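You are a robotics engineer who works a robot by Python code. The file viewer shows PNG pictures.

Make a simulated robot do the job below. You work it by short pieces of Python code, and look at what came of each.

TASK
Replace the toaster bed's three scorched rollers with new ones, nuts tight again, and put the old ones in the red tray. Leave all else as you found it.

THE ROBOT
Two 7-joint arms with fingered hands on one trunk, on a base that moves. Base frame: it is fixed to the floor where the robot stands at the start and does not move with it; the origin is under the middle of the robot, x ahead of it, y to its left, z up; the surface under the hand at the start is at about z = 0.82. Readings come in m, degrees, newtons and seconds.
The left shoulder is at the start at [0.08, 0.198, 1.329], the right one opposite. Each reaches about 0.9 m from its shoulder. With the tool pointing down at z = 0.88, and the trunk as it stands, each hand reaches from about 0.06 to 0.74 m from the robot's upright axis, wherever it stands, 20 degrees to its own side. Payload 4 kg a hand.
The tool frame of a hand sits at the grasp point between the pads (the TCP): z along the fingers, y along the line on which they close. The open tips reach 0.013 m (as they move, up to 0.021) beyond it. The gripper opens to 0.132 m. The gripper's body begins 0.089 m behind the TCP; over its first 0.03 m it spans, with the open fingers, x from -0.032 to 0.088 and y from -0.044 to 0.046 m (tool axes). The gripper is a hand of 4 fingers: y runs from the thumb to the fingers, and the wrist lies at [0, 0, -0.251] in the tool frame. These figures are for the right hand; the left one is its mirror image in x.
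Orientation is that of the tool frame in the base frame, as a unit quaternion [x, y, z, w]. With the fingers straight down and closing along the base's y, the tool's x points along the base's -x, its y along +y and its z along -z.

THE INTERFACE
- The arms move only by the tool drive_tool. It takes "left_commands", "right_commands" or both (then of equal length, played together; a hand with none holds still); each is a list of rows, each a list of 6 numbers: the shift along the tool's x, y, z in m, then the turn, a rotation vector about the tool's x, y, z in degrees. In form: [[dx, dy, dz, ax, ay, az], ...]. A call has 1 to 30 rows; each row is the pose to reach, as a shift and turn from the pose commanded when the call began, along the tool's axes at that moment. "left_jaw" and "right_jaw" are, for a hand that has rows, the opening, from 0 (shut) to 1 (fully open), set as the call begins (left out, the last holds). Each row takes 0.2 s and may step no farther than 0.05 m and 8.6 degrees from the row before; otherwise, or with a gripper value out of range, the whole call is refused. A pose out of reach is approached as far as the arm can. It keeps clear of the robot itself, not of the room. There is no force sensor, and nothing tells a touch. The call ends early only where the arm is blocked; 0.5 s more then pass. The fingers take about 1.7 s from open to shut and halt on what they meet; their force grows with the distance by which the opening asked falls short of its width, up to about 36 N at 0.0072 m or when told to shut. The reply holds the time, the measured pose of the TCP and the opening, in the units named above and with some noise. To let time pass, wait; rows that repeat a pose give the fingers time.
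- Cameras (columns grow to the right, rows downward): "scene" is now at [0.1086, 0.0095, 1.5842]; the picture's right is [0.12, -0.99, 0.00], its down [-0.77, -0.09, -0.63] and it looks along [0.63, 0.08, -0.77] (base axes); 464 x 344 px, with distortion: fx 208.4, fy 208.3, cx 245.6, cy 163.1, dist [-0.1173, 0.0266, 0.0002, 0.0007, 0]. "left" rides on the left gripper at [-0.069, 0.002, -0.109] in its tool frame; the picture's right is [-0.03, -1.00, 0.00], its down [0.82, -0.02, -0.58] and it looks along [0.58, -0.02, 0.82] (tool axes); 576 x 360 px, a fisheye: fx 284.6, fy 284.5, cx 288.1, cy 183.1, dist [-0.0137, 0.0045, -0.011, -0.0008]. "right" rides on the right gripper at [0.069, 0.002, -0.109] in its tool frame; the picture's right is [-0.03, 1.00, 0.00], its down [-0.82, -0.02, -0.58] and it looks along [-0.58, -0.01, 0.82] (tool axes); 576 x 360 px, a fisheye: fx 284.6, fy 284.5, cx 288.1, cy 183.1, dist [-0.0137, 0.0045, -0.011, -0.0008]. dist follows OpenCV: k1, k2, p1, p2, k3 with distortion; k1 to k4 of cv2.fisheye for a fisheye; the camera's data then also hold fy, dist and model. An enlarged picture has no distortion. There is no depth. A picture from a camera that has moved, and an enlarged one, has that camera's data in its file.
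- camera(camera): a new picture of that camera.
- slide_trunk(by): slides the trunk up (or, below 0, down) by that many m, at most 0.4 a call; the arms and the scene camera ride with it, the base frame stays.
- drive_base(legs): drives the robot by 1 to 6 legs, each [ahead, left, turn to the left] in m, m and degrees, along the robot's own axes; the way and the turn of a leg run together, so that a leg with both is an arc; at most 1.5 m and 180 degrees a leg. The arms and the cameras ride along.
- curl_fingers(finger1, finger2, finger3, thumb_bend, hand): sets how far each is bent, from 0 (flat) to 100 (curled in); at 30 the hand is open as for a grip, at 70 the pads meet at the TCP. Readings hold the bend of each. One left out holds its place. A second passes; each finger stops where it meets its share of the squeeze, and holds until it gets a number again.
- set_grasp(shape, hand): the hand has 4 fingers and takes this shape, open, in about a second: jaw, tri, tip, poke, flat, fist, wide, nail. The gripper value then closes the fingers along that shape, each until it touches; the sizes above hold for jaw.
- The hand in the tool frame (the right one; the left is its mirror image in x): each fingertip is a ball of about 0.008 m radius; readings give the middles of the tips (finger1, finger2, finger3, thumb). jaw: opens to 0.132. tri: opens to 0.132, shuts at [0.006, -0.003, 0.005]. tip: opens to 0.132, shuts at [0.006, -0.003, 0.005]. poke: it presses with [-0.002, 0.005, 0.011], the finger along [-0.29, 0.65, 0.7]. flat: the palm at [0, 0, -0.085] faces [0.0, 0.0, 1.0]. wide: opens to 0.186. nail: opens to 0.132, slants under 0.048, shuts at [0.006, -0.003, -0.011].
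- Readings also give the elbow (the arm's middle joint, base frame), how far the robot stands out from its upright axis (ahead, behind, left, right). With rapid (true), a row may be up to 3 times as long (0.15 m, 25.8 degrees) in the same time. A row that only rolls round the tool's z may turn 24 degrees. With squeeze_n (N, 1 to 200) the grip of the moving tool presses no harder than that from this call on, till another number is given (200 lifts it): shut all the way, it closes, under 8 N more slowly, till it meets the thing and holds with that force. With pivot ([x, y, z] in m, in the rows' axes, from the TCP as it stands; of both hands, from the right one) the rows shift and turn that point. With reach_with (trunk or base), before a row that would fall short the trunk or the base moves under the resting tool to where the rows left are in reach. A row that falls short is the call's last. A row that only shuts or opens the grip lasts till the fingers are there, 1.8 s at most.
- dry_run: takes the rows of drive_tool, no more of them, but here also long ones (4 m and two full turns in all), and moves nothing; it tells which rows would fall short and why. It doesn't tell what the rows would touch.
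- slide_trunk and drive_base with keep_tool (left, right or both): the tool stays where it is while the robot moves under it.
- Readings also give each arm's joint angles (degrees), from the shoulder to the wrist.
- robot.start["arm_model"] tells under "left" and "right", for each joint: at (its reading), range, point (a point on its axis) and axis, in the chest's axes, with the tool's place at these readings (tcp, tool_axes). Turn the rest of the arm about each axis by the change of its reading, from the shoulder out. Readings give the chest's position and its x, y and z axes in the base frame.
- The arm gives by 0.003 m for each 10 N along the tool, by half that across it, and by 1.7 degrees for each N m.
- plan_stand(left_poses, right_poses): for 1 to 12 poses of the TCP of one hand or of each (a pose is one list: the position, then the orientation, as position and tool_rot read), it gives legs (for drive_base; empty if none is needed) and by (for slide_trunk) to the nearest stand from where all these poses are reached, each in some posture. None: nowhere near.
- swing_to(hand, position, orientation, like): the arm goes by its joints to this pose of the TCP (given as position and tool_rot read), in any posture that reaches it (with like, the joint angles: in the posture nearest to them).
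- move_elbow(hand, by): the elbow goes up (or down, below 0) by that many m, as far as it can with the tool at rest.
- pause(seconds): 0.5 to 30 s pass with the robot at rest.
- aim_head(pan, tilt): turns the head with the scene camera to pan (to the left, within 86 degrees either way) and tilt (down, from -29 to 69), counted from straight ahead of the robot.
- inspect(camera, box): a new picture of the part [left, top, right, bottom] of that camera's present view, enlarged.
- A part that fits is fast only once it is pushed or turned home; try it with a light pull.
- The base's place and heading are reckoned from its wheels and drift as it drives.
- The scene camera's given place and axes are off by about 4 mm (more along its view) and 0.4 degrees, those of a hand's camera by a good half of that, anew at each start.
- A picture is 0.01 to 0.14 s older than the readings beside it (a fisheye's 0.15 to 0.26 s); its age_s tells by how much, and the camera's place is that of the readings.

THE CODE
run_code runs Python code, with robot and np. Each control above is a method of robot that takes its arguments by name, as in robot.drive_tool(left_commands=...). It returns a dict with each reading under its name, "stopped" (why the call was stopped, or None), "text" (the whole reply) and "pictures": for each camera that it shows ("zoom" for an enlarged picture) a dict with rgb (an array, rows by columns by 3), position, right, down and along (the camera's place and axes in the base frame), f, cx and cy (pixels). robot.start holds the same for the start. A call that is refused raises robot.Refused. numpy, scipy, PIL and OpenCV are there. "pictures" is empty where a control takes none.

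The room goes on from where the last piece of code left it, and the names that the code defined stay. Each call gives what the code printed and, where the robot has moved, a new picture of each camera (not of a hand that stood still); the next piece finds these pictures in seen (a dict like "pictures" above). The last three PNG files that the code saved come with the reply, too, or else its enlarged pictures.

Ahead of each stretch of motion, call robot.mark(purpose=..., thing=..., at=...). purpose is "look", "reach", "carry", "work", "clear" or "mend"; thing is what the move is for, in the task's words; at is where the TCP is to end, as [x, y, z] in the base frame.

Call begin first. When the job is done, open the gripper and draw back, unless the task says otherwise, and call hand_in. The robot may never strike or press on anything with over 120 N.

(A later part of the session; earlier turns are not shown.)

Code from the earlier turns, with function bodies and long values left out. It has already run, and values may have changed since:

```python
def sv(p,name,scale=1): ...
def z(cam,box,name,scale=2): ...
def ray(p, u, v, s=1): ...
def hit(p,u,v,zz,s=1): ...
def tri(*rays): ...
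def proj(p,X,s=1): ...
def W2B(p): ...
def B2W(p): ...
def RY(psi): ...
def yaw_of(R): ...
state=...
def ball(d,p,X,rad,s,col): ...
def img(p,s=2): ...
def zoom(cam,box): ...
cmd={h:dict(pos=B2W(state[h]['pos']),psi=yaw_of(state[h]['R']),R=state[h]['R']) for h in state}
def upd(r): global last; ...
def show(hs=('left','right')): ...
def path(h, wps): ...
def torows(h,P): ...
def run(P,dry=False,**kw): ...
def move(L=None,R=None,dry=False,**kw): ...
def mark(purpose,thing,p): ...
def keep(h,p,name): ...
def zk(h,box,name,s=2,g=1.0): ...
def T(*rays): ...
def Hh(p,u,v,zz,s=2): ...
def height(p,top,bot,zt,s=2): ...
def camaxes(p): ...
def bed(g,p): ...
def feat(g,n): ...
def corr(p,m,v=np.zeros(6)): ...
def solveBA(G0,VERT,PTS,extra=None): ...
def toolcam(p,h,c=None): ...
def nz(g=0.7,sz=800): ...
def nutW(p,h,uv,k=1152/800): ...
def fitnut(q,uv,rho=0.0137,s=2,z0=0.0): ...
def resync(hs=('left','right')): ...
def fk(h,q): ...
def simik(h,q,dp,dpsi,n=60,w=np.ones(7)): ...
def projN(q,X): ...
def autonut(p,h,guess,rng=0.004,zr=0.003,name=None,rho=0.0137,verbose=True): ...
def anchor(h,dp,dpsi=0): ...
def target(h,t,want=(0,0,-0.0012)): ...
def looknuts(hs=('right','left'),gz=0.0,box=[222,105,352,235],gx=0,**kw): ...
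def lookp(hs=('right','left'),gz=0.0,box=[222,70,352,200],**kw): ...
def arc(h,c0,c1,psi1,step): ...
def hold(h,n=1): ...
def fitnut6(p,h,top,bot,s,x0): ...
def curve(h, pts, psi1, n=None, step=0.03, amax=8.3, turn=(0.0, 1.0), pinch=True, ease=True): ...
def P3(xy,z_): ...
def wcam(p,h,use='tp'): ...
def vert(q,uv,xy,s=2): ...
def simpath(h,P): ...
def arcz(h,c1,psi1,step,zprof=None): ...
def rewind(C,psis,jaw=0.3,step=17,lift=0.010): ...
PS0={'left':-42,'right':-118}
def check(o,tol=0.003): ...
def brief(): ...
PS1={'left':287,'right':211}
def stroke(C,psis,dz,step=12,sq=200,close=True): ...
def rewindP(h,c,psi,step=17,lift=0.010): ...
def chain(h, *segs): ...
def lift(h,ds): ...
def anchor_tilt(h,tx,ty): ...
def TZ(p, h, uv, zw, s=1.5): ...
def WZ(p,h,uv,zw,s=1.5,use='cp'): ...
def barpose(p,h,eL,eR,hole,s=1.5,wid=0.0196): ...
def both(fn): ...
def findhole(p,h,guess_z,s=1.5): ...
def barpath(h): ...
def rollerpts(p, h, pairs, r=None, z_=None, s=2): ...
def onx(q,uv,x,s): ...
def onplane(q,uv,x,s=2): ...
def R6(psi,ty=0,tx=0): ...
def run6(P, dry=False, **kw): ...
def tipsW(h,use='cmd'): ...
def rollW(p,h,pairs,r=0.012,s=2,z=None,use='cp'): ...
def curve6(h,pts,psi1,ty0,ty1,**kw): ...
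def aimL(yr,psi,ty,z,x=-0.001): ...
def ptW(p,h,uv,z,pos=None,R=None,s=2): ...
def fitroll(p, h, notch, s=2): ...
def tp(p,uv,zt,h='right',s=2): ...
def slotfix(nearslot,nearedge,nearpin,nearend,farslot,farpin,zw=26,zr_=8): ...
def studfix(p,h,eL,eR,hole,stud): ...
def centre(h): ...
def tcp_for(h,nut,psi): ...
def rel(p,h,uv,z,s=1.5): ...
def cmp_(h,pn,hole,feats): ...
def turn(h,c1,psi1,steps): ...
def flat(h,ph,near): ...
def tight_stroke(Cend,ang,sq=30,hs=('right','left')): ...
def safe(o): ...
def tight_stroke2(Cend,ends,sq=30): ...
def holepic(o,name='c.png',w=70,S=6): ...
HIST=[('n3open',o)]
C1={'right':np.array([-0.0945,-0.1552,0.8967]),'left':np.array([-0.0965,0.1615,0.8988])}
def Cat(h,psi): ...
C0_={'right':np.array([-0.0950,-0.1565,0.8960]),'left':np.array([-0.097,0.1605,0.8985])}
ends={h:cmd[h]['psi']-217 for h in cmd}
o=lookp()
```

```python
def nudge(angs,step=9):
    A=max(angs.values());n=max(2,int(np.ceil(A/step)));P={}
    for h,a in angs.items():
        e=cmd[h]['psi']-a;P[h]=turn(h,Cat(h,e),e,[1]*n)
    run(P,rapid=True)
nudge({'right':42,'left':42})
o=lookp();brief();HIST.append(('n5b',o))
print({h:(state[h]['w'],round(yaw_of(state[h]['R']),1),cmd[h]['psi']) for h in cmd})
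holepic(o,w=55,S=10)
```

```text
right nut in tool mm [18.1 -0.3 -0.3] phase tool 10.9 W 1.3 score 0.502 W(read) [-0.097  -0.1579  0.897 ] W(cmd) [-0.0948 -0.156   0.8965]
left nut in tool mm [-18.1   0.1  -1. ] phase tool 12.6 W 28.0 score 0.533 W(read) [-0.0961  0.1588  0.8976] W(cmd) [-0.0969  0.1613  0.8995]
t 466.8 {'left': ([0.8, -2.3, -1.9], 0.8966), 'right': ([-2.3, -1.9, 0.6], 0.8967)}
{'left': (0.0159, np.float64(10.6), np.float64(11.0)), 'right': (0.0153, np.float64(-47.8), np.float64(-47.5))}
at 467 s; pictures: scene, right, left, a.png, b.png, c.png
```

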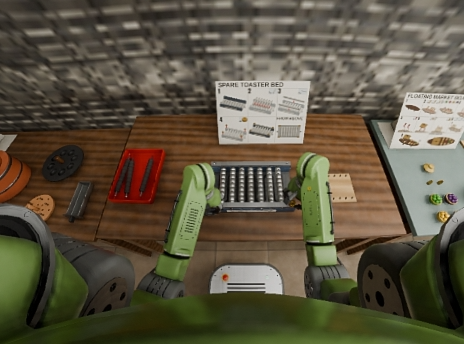

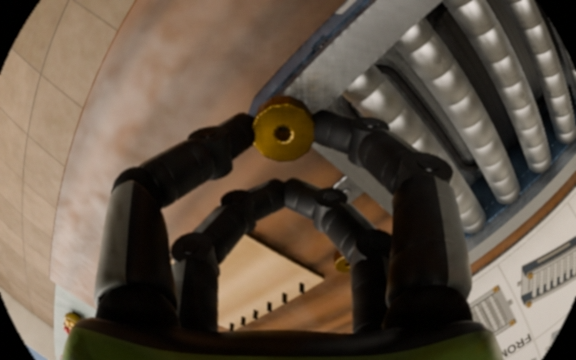

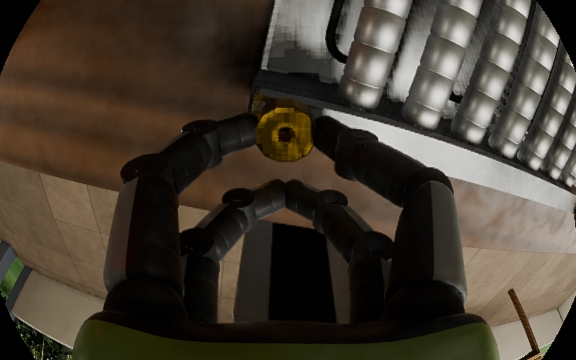

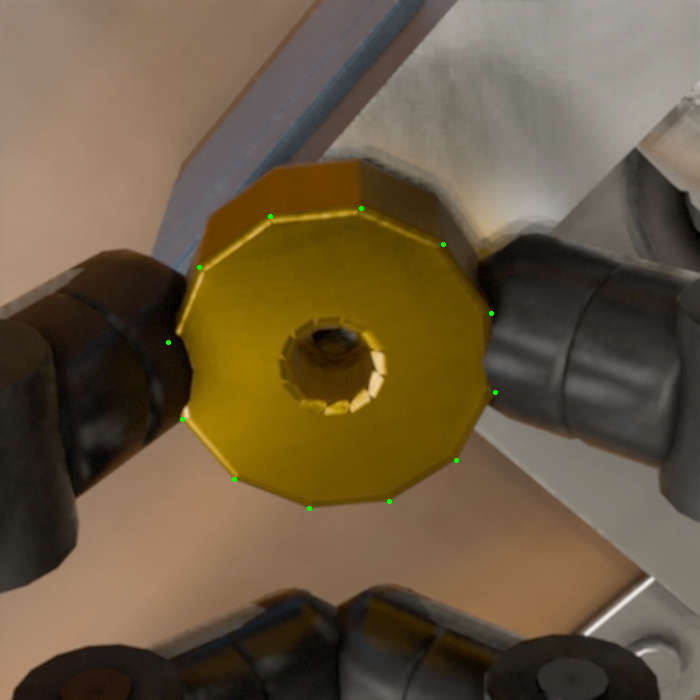

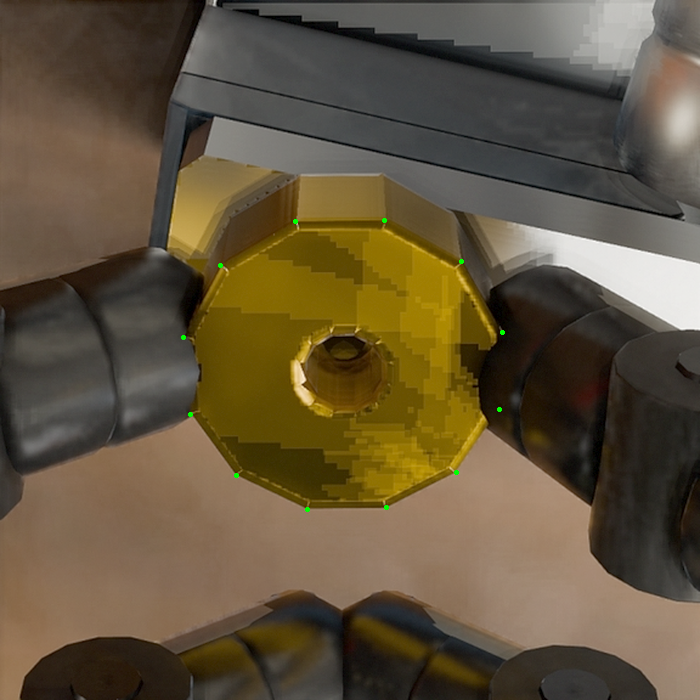

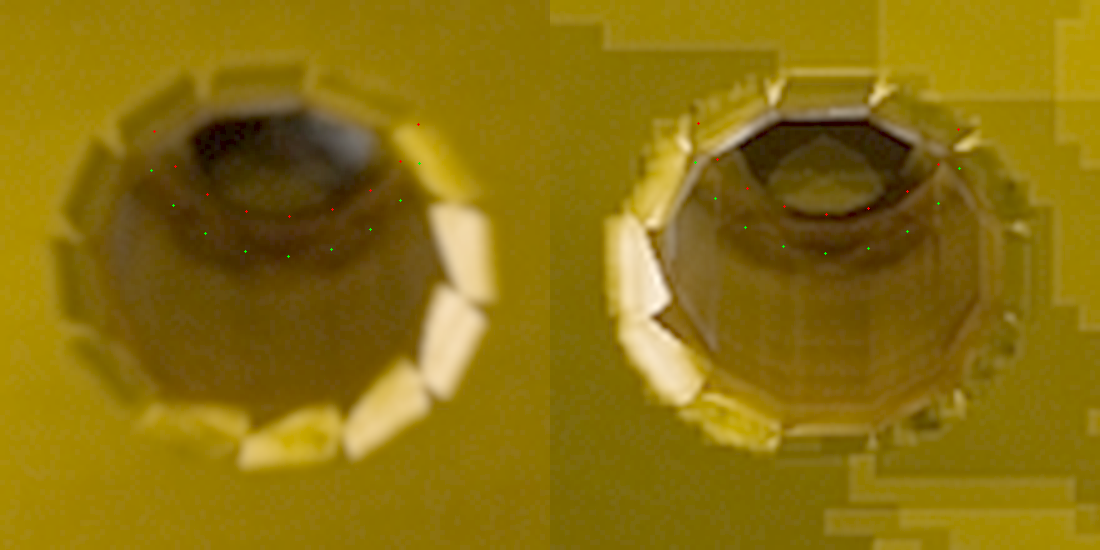

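```python
nudge({'right':70,'left':52},step=11)
o=lookp();brief();HIST.append(('n5c',o))
print({h:(state[h]['w'],round(yaw_of(state[h]['R']),1),cmd[h]['psi']) for h in cmd})
holepic(o,w=55,S=10)
```

```text
right nut in tool mm [18.1 -0.5  0.3] phase tool 10.8 W 21.2 score 0.625 W(read) [-0.0962 -0.1564  0.8949] W(cmd) [-0.095  -0.1564  0.8957]
left nut in tool mm [-17.9   0.2  -0.3] phase tool 12.3 W 6.6 score 0.529 W(read) [-0.0974  0.1596  0.8977] W(cmd) [-0.0966  0.1611  0.8988]
t 468.7 {'left': ([-0.8, -1.5, -1.1], 0.8974), 'right': ([-1.4, 0.1, -0.7], 0.8953)}
{'left': (0.0159, np.float64(-41.1), np.float64(-41.0)), 'right': (0.0154, np.float64(-118.0), np.float64(-117.5))}
at 469 s; pictures: scene, right, left, a.png, b.png, c.png
```

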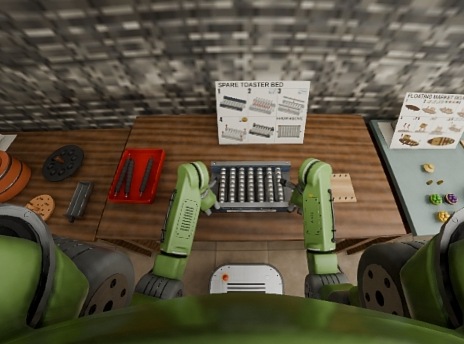

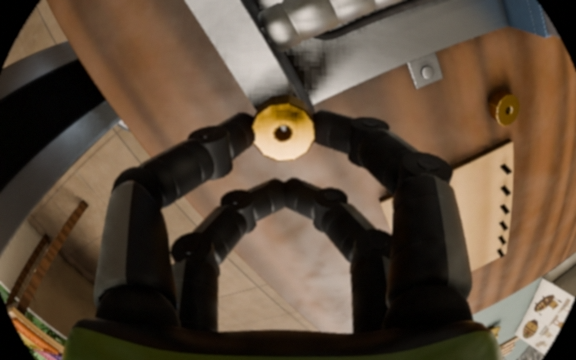

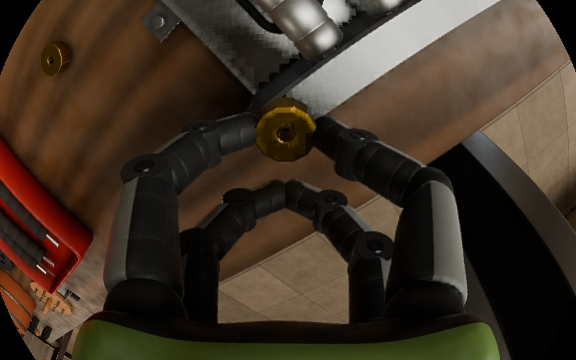

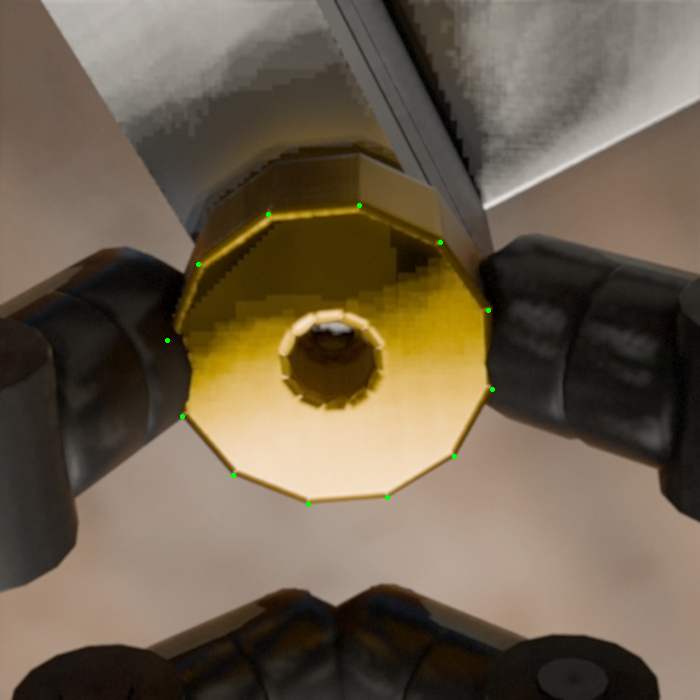

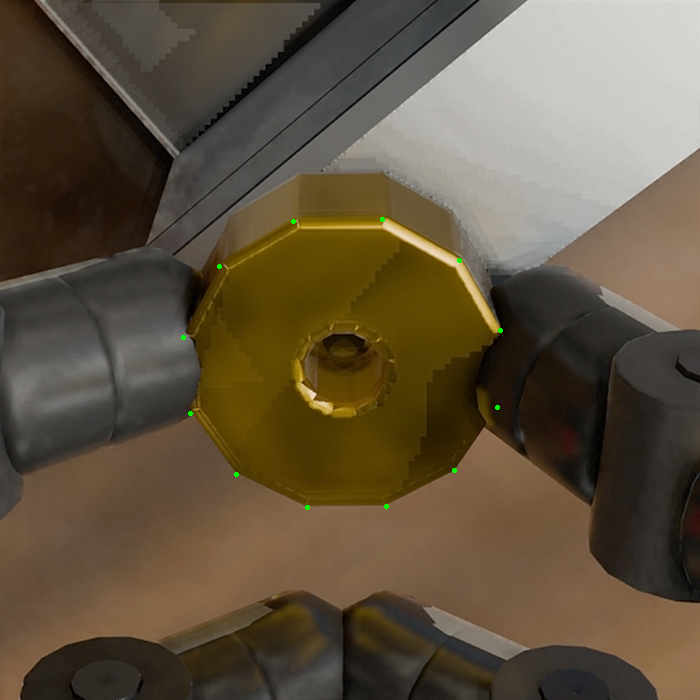

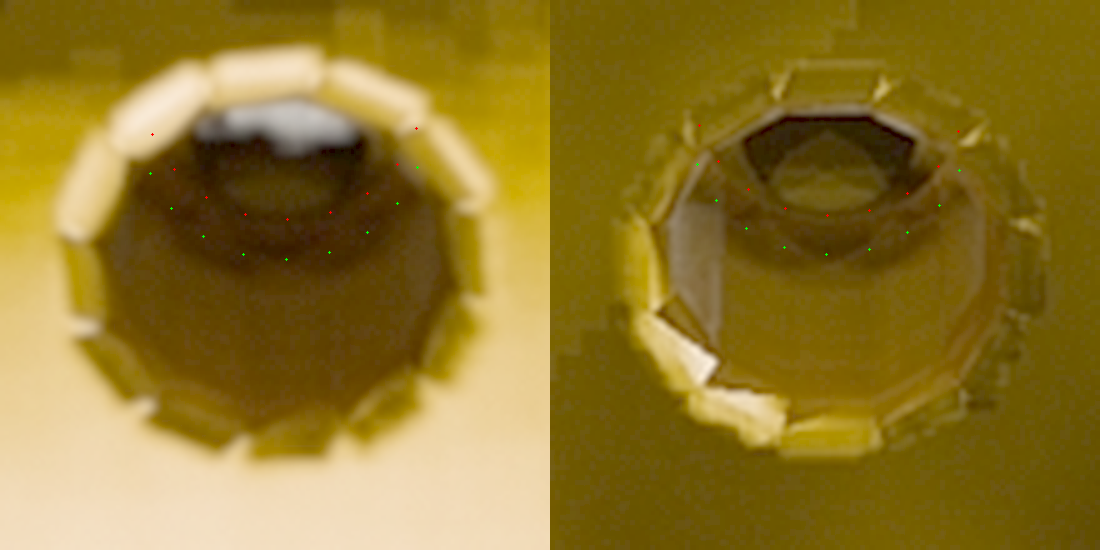

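```python
C0_['right'][2]=0.8967
psis={'right':186.2,'left':261.6}
rewind({h:Cat(h,psis[h]) for h in psis},psis)
o=lookp();brief();HIST.append(('n5open',o))
holepic(o,w=55,S=10)
```

```text
right nut in tool mm [19.2  0.1  0.4] phase tool 15.5 W 21.0 score 0.590 W(read) [-0.0952 -0.1561  0.896 ] W(cmd) [-0.0932 -0.1558  0.8963]
left nut in tool mm [-18.   -0.4   1. ] phase tool 15.9 W 6.1 score 0.576 W(read) [-0.0957  0.1601  0.8968] W(cmd) [-0.0965  0.1614  0.8977]
t 474.3 {'left': ([0.7, -1.2, -1.1], 0.8977), 'right': ([-1.9, -0.4, -0.3], 0.8964)}
at 474 s; pictures: scene, right, left, a.png, b.png, c.png
```

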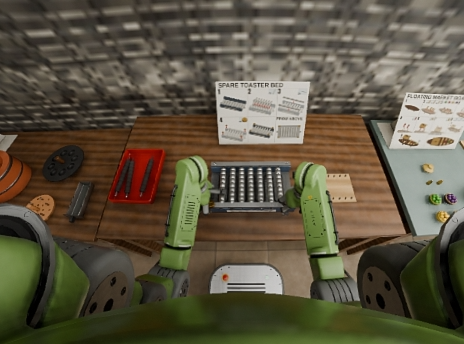

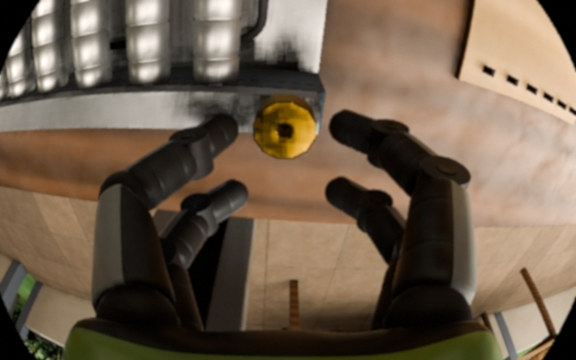

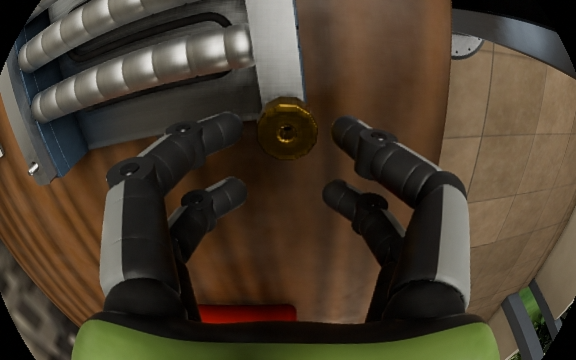

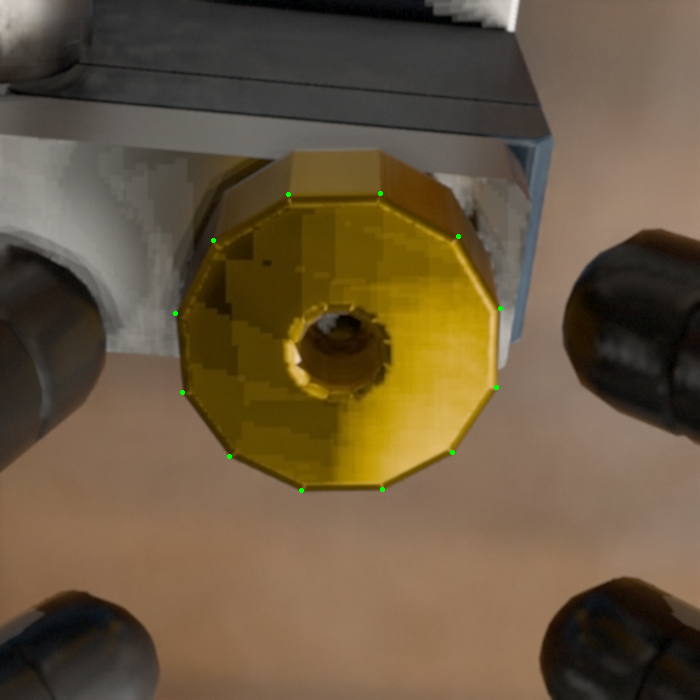

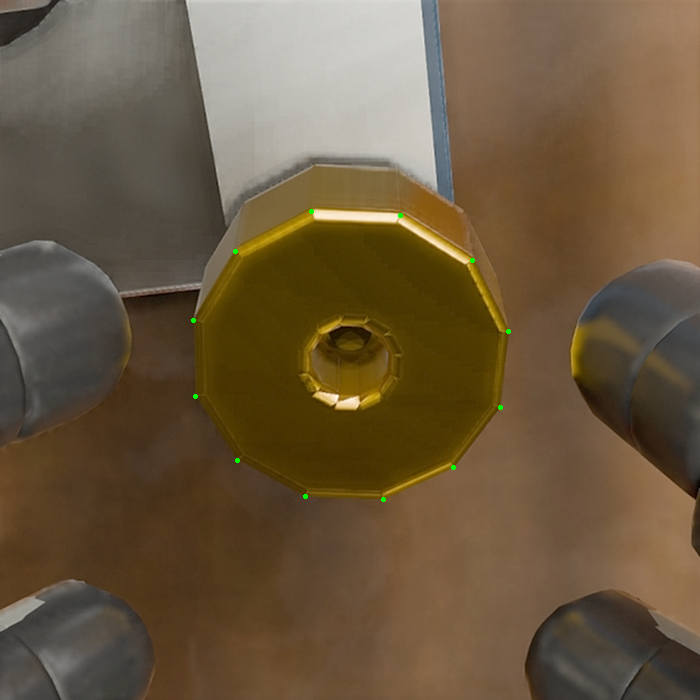

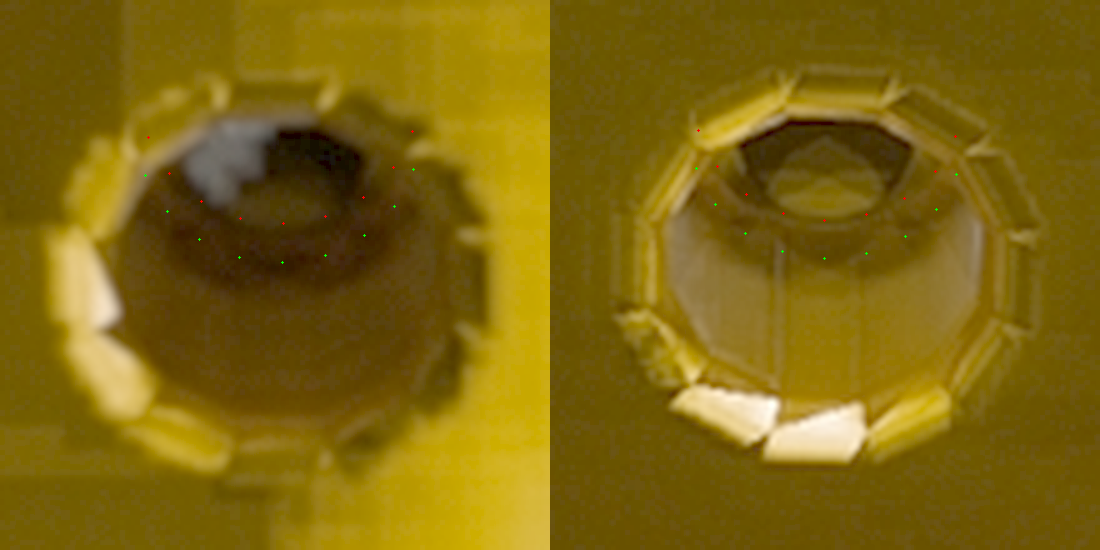

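```python
safe(o)
def grip_turn(angs,sq=200,step=11):
    A=max(angs.values());n=max(2,int(np.ceil(A/step)));P={}
    for h,a in angs.items():
        e=cmd[h]['psi']-a;P[h]=hold(h)+turn(h,Cat(h,e),e,[0.7]+[1]*(n-1)+[0.6])
    run(P,rapid=True,squeeze_n=sq,**{h+'_jaw':0 for h in angs})
def chk(tag,hs=('right','left')):
    o=lookp(hs);brief();HIST.append((tag,o))
    print({h:(state[h]['w'],round(float(yaw_of(state[h]['R'])),1),round(float(cmd[h]['psi']),1)) for h in hs});return o
grip_turn({'right':72,'left':72})
o=chk('n6a')
```

```text
right nut in tool mm [19.1 -0.6  0.9] phase tool 19.8 W 4.3 score 0.505 W(read) [-0.0948 -0.1567  0.8968] W(cmd) [-0.094  -0.1565  0.8958]
left nut in tool mm [-17.5  -0.1  -0.3] phase tool 17.3 W 22.5 score 0.534 W(read) [-0.0968  0.1596  0.8975] W(cmd) [-0.0961  0.1609  0.899 ]
t 477.7 {'left': ([-0.7, -1.3, -1.5], 0.8972), 'right': ([-0.7, -0.1, 1.2], 0.8979)}
{'right': (0.0161, 114.1, 114.2), 'left': (0.016, -170.2, 189.6)}
at 478 s; pictures: scene, right, left, a.png, b.png
```

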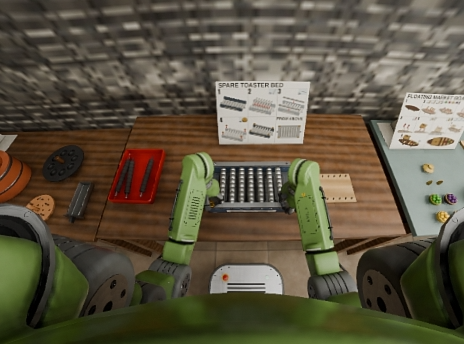

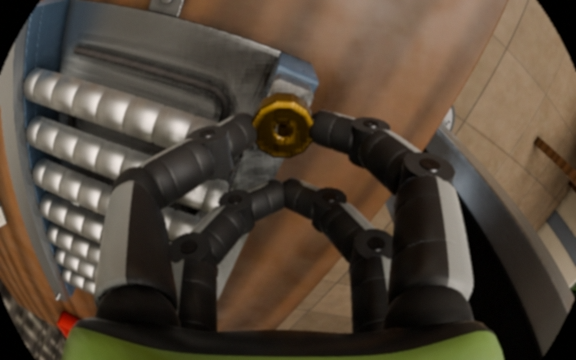

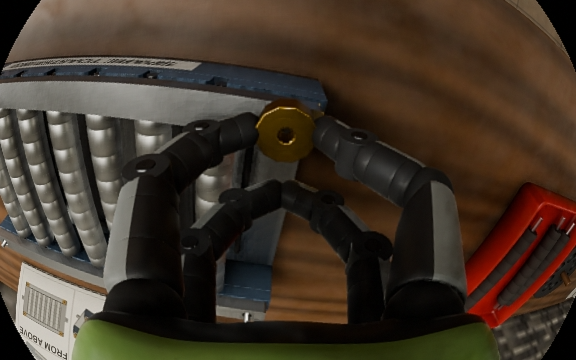

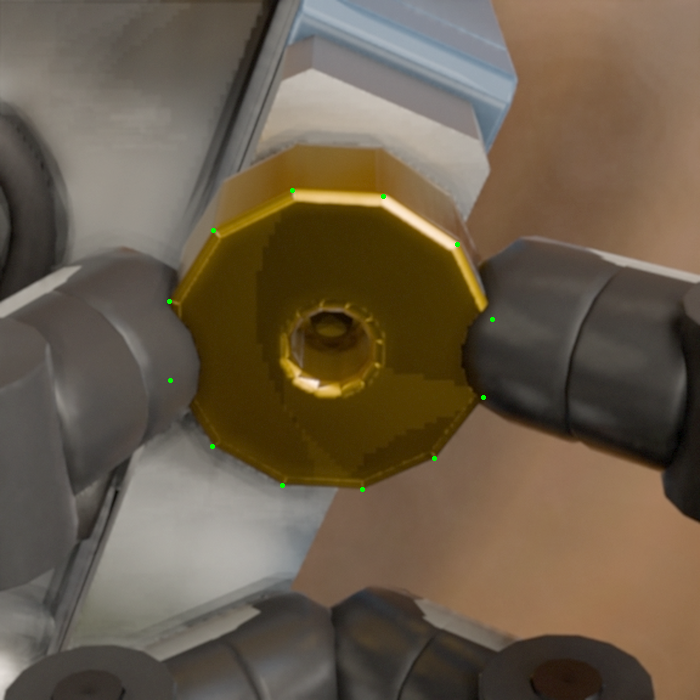

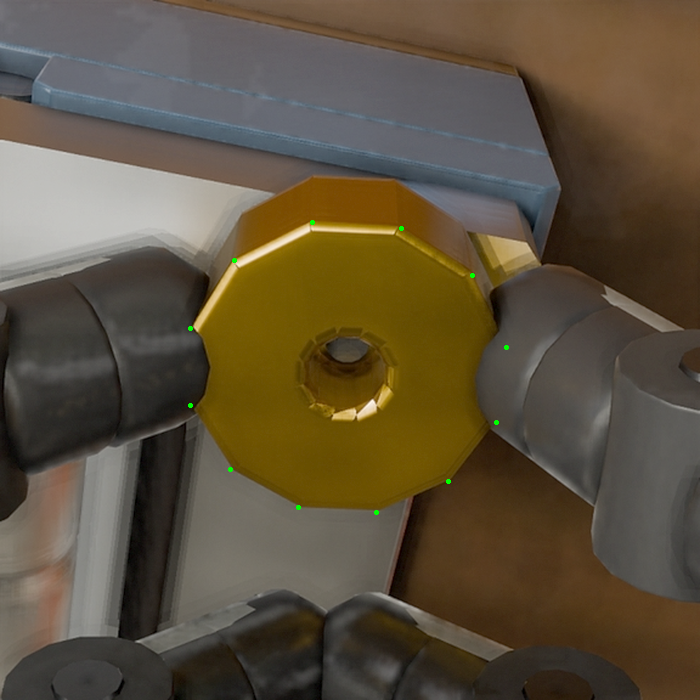

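```python
nudge({'right':72,'left':72},step=11)
o=chk('n6b')
```

```text
right nut in tool mm [17.9 -0.5  0.2] phase tool 6.8 W 6.2 score 0.501 W(read) [-0.0961 -0.1571  0.8968] W(cmd) [-0.0946 -0.1558  0.8965]
left nut in tool mm [-17.7  -0.2   0.3] phase tool 11.5 W 16.1 score 0.494 W(read) [-0.0952  0.1592  0.896 ] W(cmd) [-0.0969  0.1606  0.8983]
t 479.6 {'left': ([1.7, -1.4, -2.2], 0.8964), 'right': ([-1.6, -1.2, 0.2], 0.8969)}
{'right': (0.0163, 43.0, 42.2), 'left': (0.016, 117.6, 117.6)}
at 480 s; pictures: scene, right, left, a.png, b.png
```

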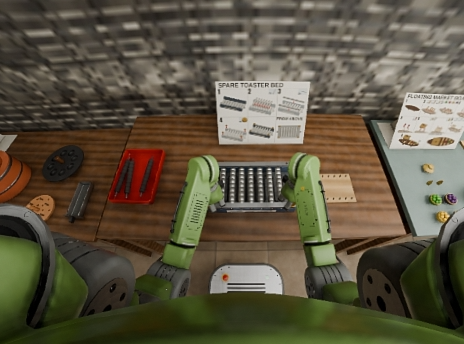

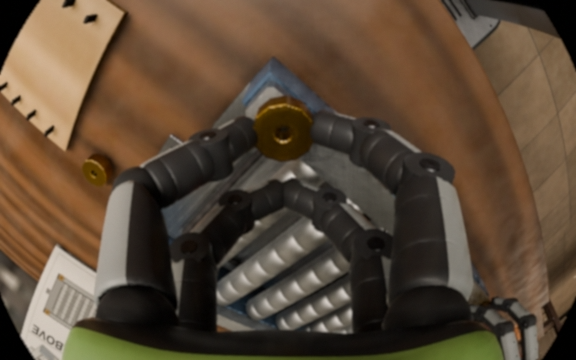

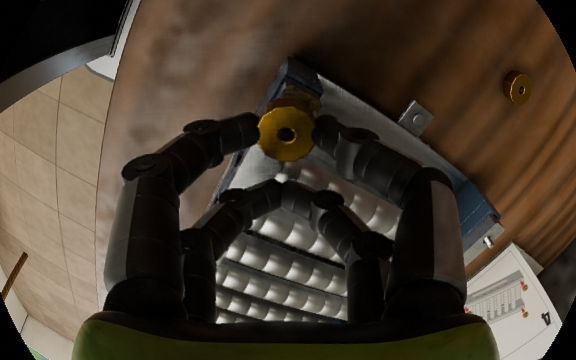

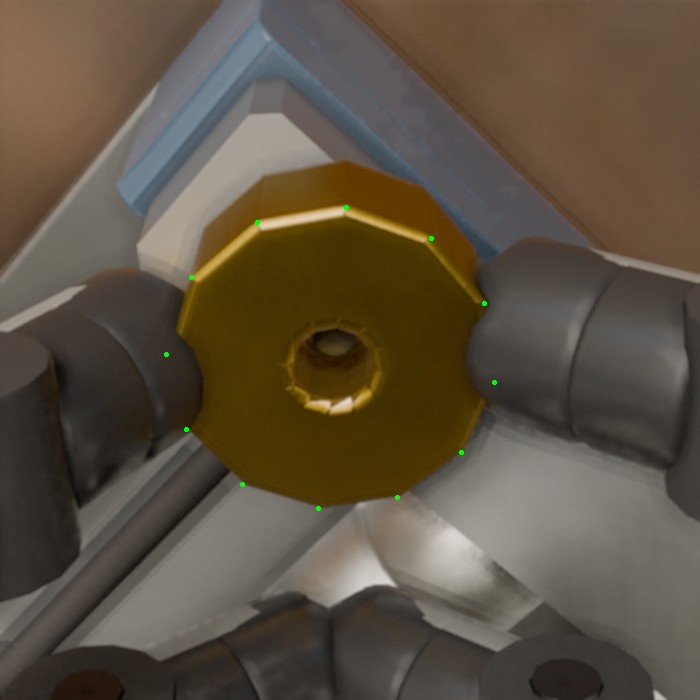

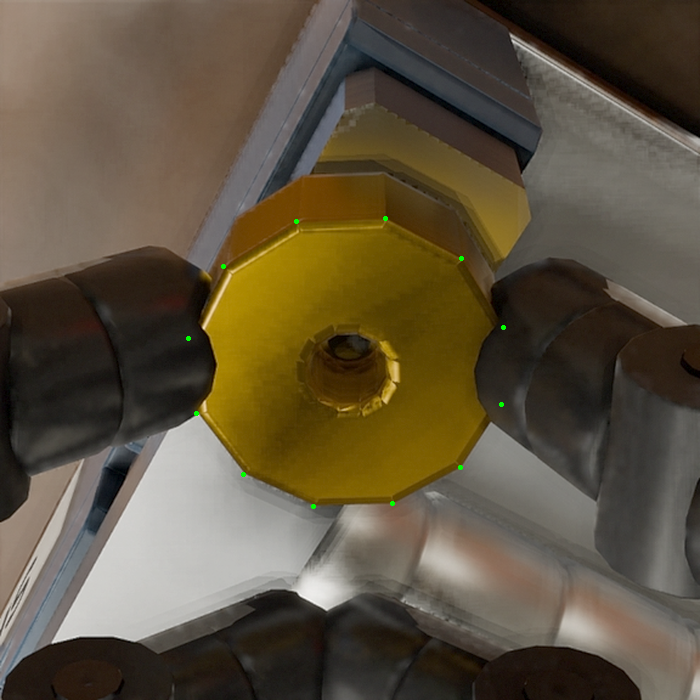

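```python
nudge({'right':10,'left':10},step=5)
o=chk('n6c');show()
```

```text
right nut in tool mm [17.4 -0.4  0.2] phase tool 1.9 W 0.8 score 0.529 W(read) [-0.0982 -0.158   0.8963] W(cmd) [-0.0943 -0.1555  0.8965]
left nut in tool mm [-17.4  -0.3   1.2] phase tool 9.8 W 8.0 score 0.500 W(read) [-0.0964  0.1586  0.8975] W(cmd) [-0.0968  0.1603  0.8974]
t 480.5 {'left': ([0.5, -1.7, 0.1], 0.8987), 'right': ([-4.1, -2.3, -0.3], 0.8964)}
{'right': (0.0163, 32.8, 32.2), 'left': (0.016, 107.9, 107.6)}
t 480.5 stopped None trunk [-0.83, 0.01]
left pos [-0.0913  0.142   0.8987] err mm [ 0.5 -1.7  0.1] yaw 107.9 (cmd 107.6) tilt [-0.06 -0.1 ] w 0.016 q [-14.4, -15.9, 24.5, 97.8, 129.7, 135.0, -17.8] bend [65.0, 71.0, 72.0, 62.0]
   tips [[-0.0184, 0.0186, 0.0037], [0.018, 0.0056, 0.0037], [0.0184, -0.0029, 0.0037], [-0.0194, -0.0178, 0.0044]]
right pos [-0.0839 -0.1482  0.8964] err mm [-4.1 -2.3 -0.3] yaw 32.8 (cmd 32.2) tilt [-0.41  0.08] w 0.0163 q [-4.6, -21.7, 36.0, 89.6, 132.1, 131.4, 13.4] bend [65.0, 72.0, 71.0, 62.0]
   tips [[0.0177, 0.0169, 0.0036], [-0.0185, 0.003, 0.0047], [-0.0179, -0.0066, 0.0039], [0.0187, -0.0179, 0.0038]]
at 480 s; pictures: scene, right, left, a.png, b.png
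```

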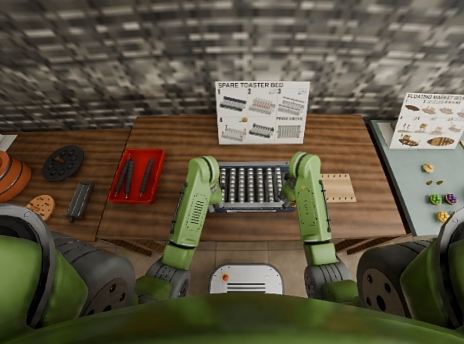

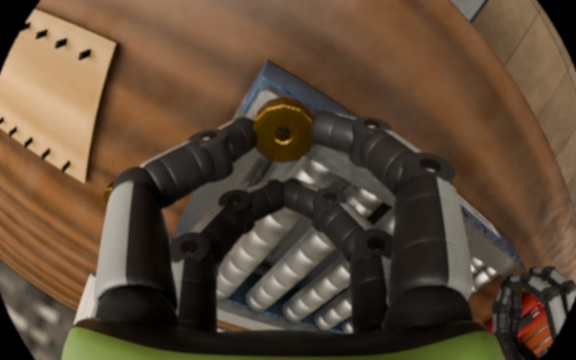

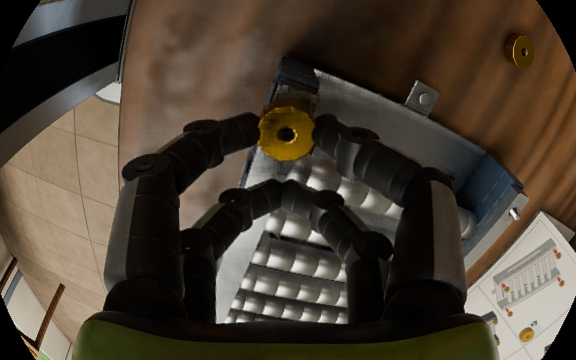

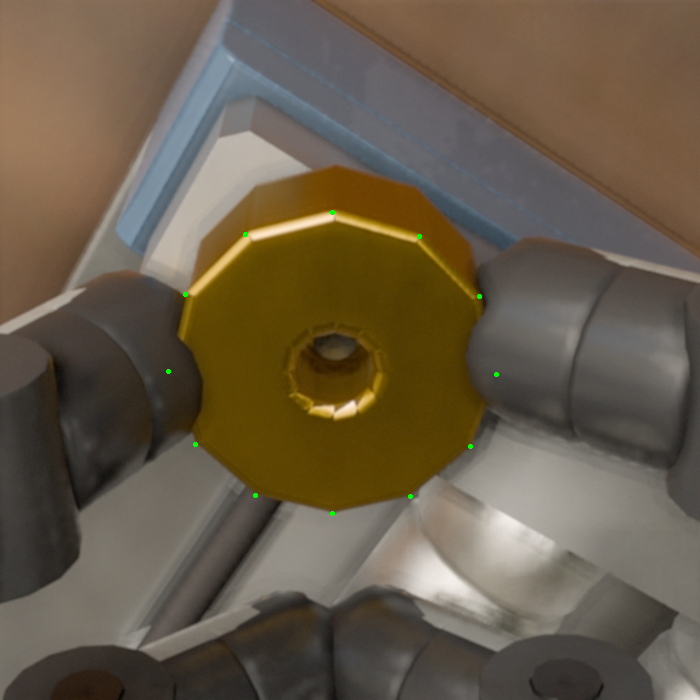

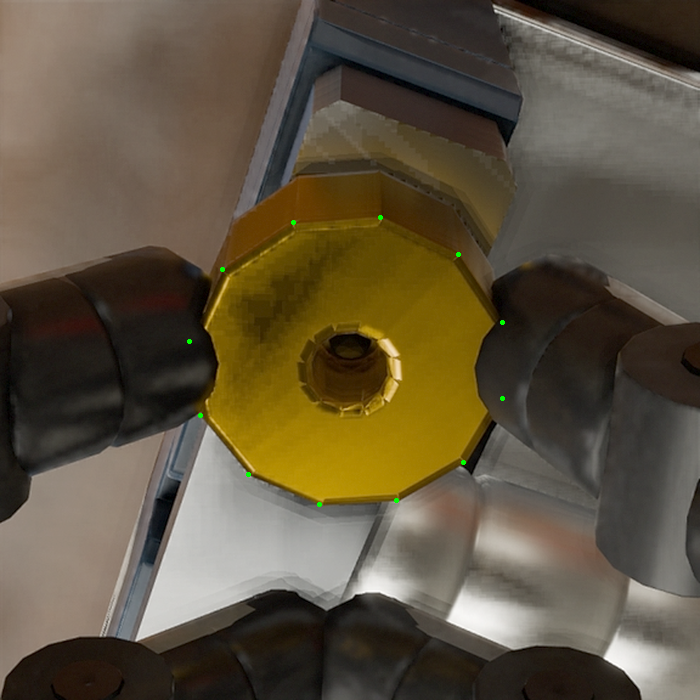

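```python
nudge({'right':10,'left':20},step=5)
o=chk('n6d');show()
```

```text
right nut in tool mm [13.5 -0.3 -0.7] phase tool 21.5 W 1.2 score 0.540 W(read) [-0.097  -0.1566  0.8974] W(cmd) [-0.0906 -0.1541  0.8974]
left nut in tool mm [-17.8  -0.7   1.3] phase tool 4.3 W 23.9 score 0.585 W(read) [-0.0971  0.1593  0.897 ] W(cmd) [-0.0966  0.1607  0.8973]
t 481.9 {'left': ([-0.3, -1.4, -0.1], 0.8985), 'right': ([-6.4, -2.4, -0.2], 0.8965)}
{'right': (0.0163, 22.6, 22.2), 'left': (0.016, 88.2, 87.6)}
t 481.9 stopped None trunk [-0.83, 0.01]
left pos [-0.0984  0.1415  0.8985] err mm [-0.3 -1.4 -0.1] yaw 88.2 (cmd 87.6) tilt [ 0.13 -0.56] w 0.016 q [-14.4, -18.1, 26.7, 98.0, 130.2, 134.9, -37.2] bend [65.0, 71.0, 72.0, 62.0]
   tips [[-0.0184, 0.0186, 0.0037], [0.018, 0.0056, 0.0037], [0.0184, -0.0029, 0.0037], [-0.0196, -0.019, 0.0041]]
right pos [-0.0847 -0.1511  0.8965] err mm [-6.4 -2.4 -0.2] yaw 22.6 (cmd 22.2) tilt [-0.8  -0.13] w 0.0163 q [-4.1, -21.0, 35.2, 90.2, 131.1, 132.7, 22.4] bend [65.0, 72.0, 71.0, 62.0]
   tips [[0.0177, 0.0169, 0.0036], [-0.0185, 0.003, 0.0047], [-0.0179, -0.0066, 0.0039], [0.0178, -0.0186, 0.0031]]
at 482 s; pictures: scene, right, left, a.png, b.png
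```

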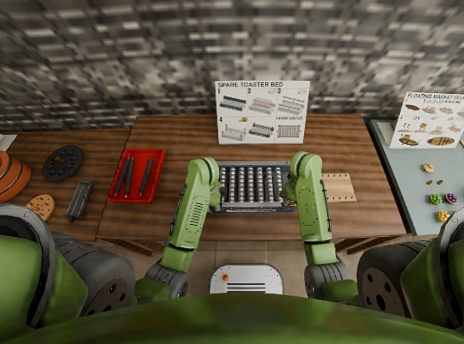

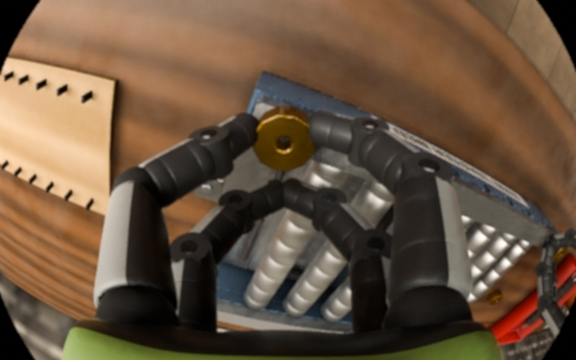

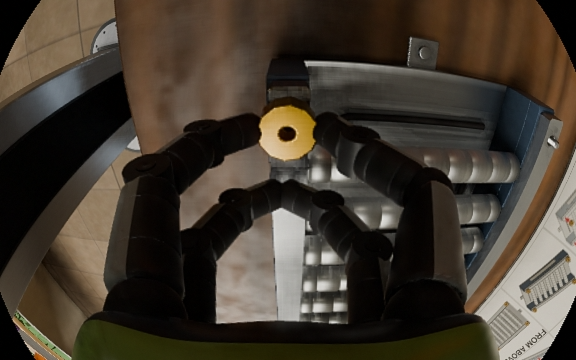

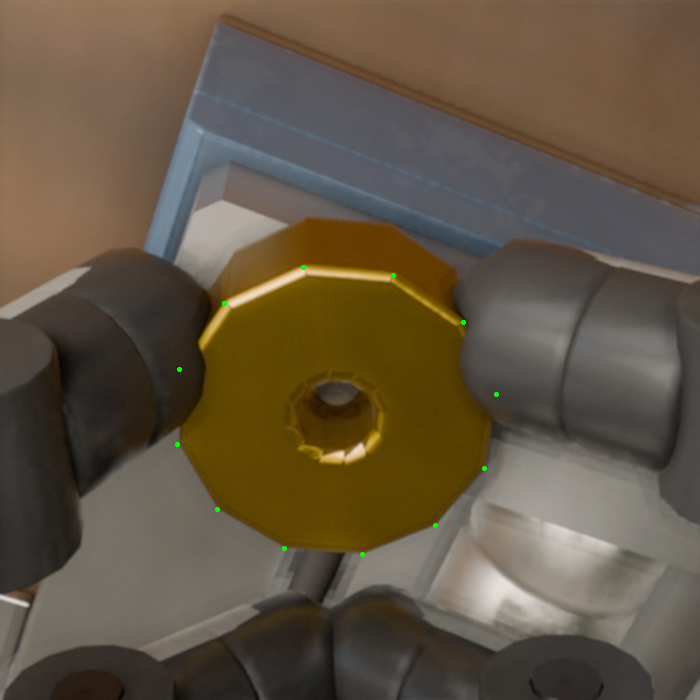

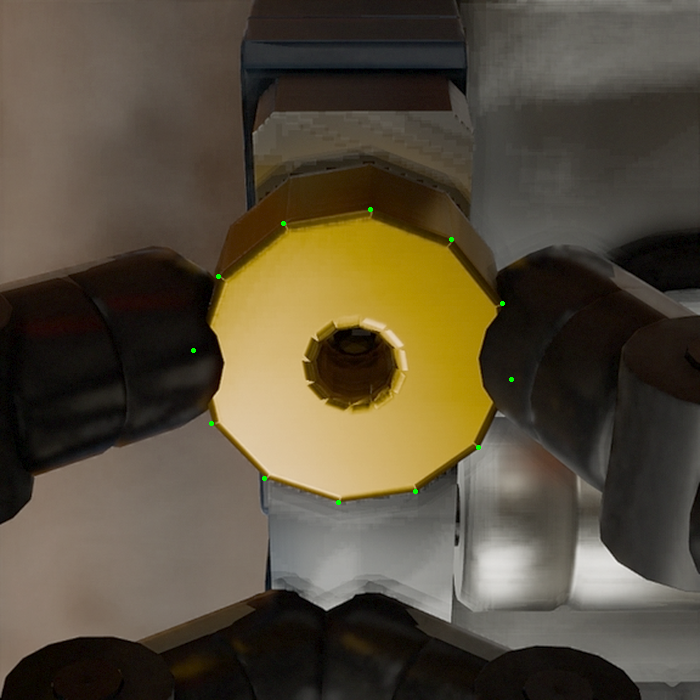

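```python
e=cmd['left']['psi']-10
run({'left':turn('left',Cat('left',e),e,[1,1,1]),'right':hold('right')},right_jaw=0.3)
o=chk('n6e');show()
```

```text
right nut in tool mm [17.6 -1.   1.7] phase tool 20.7 W 1.5 score 0.582 W(read) [-0.0961 -0.1575  0.8974] W(cmd) [-0.0942 -0.1563  0.895 ]
left nut in tool mm [-14.4  -0.4   1.4] phase tool 26.6 W 21.3 score 0.647 W(read) [-0.0961  0.1587  0.8973] W(cmd) [-0.0977  0.1574  0.8972]
t 483.7 {'left': ([1.7, 1.3, -0.0], 0.8986), 'right': ([-1.9, -1.2, 2.3], 0.899)}
{'right': (0.0407, 22.2, 22.2), 'left': (0.0158, 77.9, 77.6)}
t 483.7 stopped None trunk [-0.83, 0.01]
left pos [-0.0995  0.1447  0.8986] err mm [ 1.7  1.3 -0. ] yaw 77.9 (cmd 77.6) tilt [0.08 0.08] w 0.0158 q [-14.8, -19.3, 28.2, 97.2, 129.5, 134.8, -47.2] bend [65.0, 71.0, 72.0, 63.0]
   tips [[-0.0181, 0.017, 0.0035], [0.018, 0.0056, 0.0037], [0.0184, -0.0029, 0.0037], [-0.0186, -0.0178, 0.0044]]
right pos [-0.0802 -0.1499  0.899 ] err mm [-1.9 -1.2  2.3] yaw 22.2 (cmd 22.2) tilt [-0.22 -0.07] w 0.0407 q [-4.1, -20.7, 35.2, 90.3, 131.3, 132.6, 22.9] bend [58.0, 58.0, 58.0, 57.0]
   tips [[0.0185, 0.0277, 0.005], [-0.0184, 0.0272, 0.0055], [-0.018, -0.0269, 0.0047], [0.0185, -0.0287, 0.0052]]
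at 484 s; pictures: scene, right, left, a.png, b.png
```

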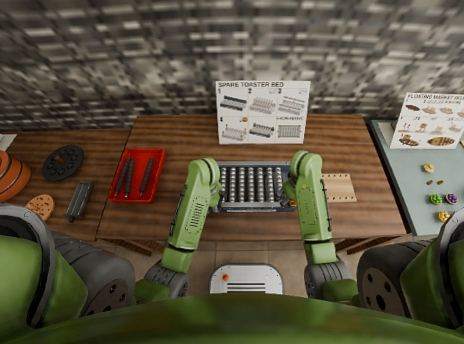

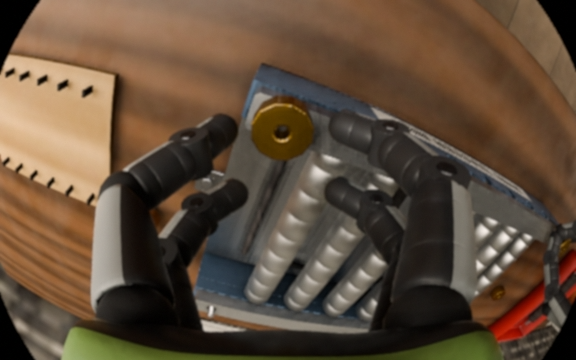

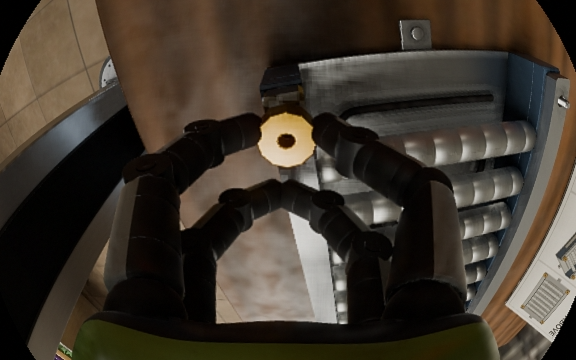

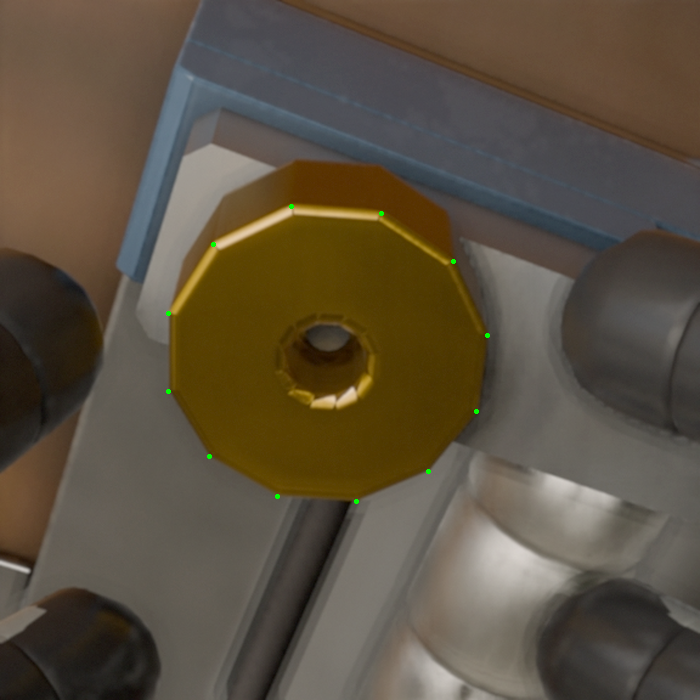

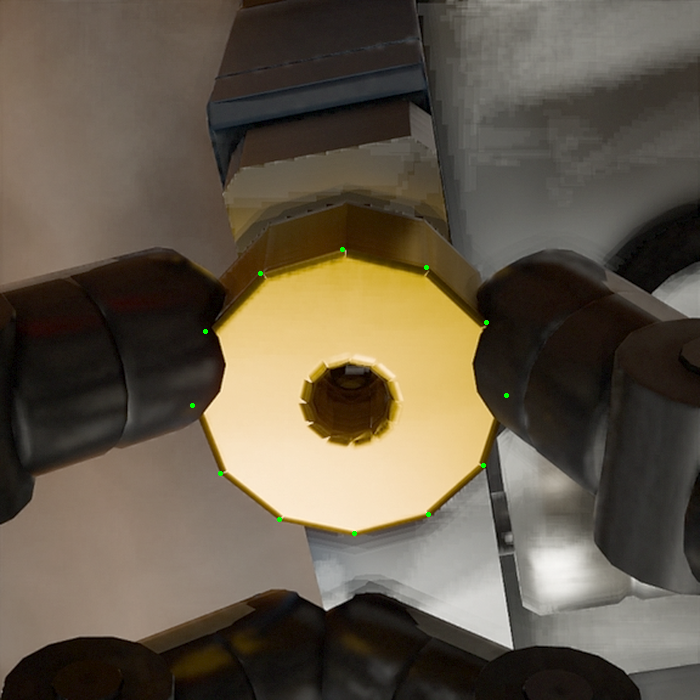

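```python
FN={'right':np.array([0.060,-0.240]),'left':np.array([0.0575,0.2705])}
def far_approach():
    P={}
    for h,psi,mid in (('right',75.5,[-0.035,-0.215,0.936]),('left',186,[-0.035,0.23,0.936])):
        c=centre(h)
        P[h]=hold(h)+curve(h,[[c[0],c[1],0.935],mid,[*FN[h],0.925],[*FN[h],0.858]],psi,n=16,turn=(0.08,0.93))
    return P
P=far_approach()
for h in P:
    print(h,[ (np.round(p,3).tolist(),round(float(a))) for p,a in P[h]])
run(P,dry=True)
```

```text
right [([-0.078, -0.149, 0.897], 22), ([-0.078, -0.149, 0.903], 22), ([-0.077, -0.15, 0.913], 25), ([-0.072, -0.154, 0.925], 29), ([-0.063, -0.162, 0.933], 33), ([-0.051, -0.174, 0.935], 37), ([-0.037, -0.186, 0.935], 41), ([-0.021, -0.196, 0.935], 45), ([-0.003, -0.205, 0.933], 49), ([0.016, -0.211, 0.931], 52), ([0.035, -0.216, 0.928], 56), ([0.05, -0.219, 0.918], 60), ([0.059, -0.221, 0.903], 64), ([0.063, -0.222, 0.888], 68), ([0.064, -0.222, 0.875], 72), ([0.064, -0.222, 0.865], 76), ([0.064, -0.222, 0.858], 76)]
left [([-0.101, 0.143, 0.899], 78), ([-0.101, 0.144, 0.906], 78), ([-0.097, 0.146, 0.916], 83), ([-0.089, 0.152, 0.926], 91), ([-0.076, 0.163, 0.933], 99), ([-0.061, 0.178, 0.935], 107), ([-0.045, 0.193, 0.935], 115), ([-0.026, 0.208, 0.935], 123), ([-0.006, 0.222, 0.933], 131), ([0.015, 0.234, 0.932], 139), ([0.036, 0.244, 0.928], 147), ([0.054, 0.254, 0.919], 155), ([0.066, 0.261, 0.905], 163), ([0.072, 0.266, 0.889], 171), ([0.075, 0.269, 0.876], 179), ([0.075, 0.272, 0.865], 186), ([0.075, 0.272, 0.858], 186)]
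every row is in reach
left fingertips at the last pose, as now bent (base frame): [[0.864, 0.422, 0.853], [0.901, 0.429, 0.853], [0.902, 0.438, 0.853], [0.867, 0.457, 0.853]]
right fingertips at the last pose, as now bent (base frame): [[0.728, -0.046, 0.854], [0.746, -0.014, 0.854], [0.794, -0.039, 0.854], [0.778, -0.071, 0.854]]
at 484 s; pictures: scene
```

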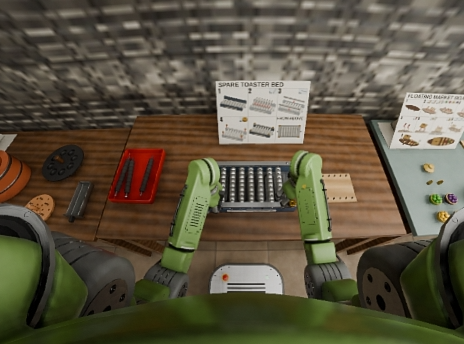

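```python
mark('reach','far nuts',[*FN['right'],0.858])
run(P,left_jaw=0.3,right_jaw=0.3)
o=lookp(gz=0.022,box=[222,50,352,180]);brief();show()
```

```text
right nut in tool mm [15.6 -1.1 25.1] phase tool 14.7 W 0.7 score 0.533 W(read) [ 0.0599 -0.24    0.8356] W(cmd) [ 0.0612 -0.2378  0.8329]
left nut in tool mm [-19.1  -2.8  21.6] phase tool 15.2 W 20.6 score 0.632 W(read) [0.0562 0.2714 0.8362] W(cmd) [0.0562 0.2727 0.8364]
t 489.1 {'left': ([0.1, -1.3, -0.2], 0.8578), 'right': ([-1.2, -2.3, 2.7], 0.8607)}
t 489.1 stopped None trunk [-0.83, 0.01]
left pos [0.0756 0.2705 0.8578] err mm [ 0.1 -1.3 -0.2] yaw -174.1 (cmd 186.0) tilt [-0.23 -0.04] w 0.0384 q [6.0, 22.3, 3.6, 67.3, 142.3, 114.1, 52.7] bend [58.0, 58.0, 58.0, 58.0]
   tips [[-0.0182, 0.0279, 0.0047], [0.0178, 0.0284, 0.0051], [0.0177, -0.0283, 0.0052], [-0.0193, -0.0275, 0.0057]]
right pos [ 0.0629 -0.2248  0.8607] err mm [-1.2 -2.3  2.7] yaw 75.4 (cmd 75.5) tilt [-0.32  0.17] w 0.0408 q [6.1, 10.2, 27.3, 53.6, 143.8, 111.4, -28.1] bend [58.0, 58.0, 58.0, 57.0]
   tips [[0.0185, 0.0277, 0.005], [-0.0184, 0.0272, 0.0055], [-0.018, -0.0269, 0.0047], [0.0185, -0.0287, 0.0052]]
at 489 s; pictures: scene, right, left, a.png, b.png
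```

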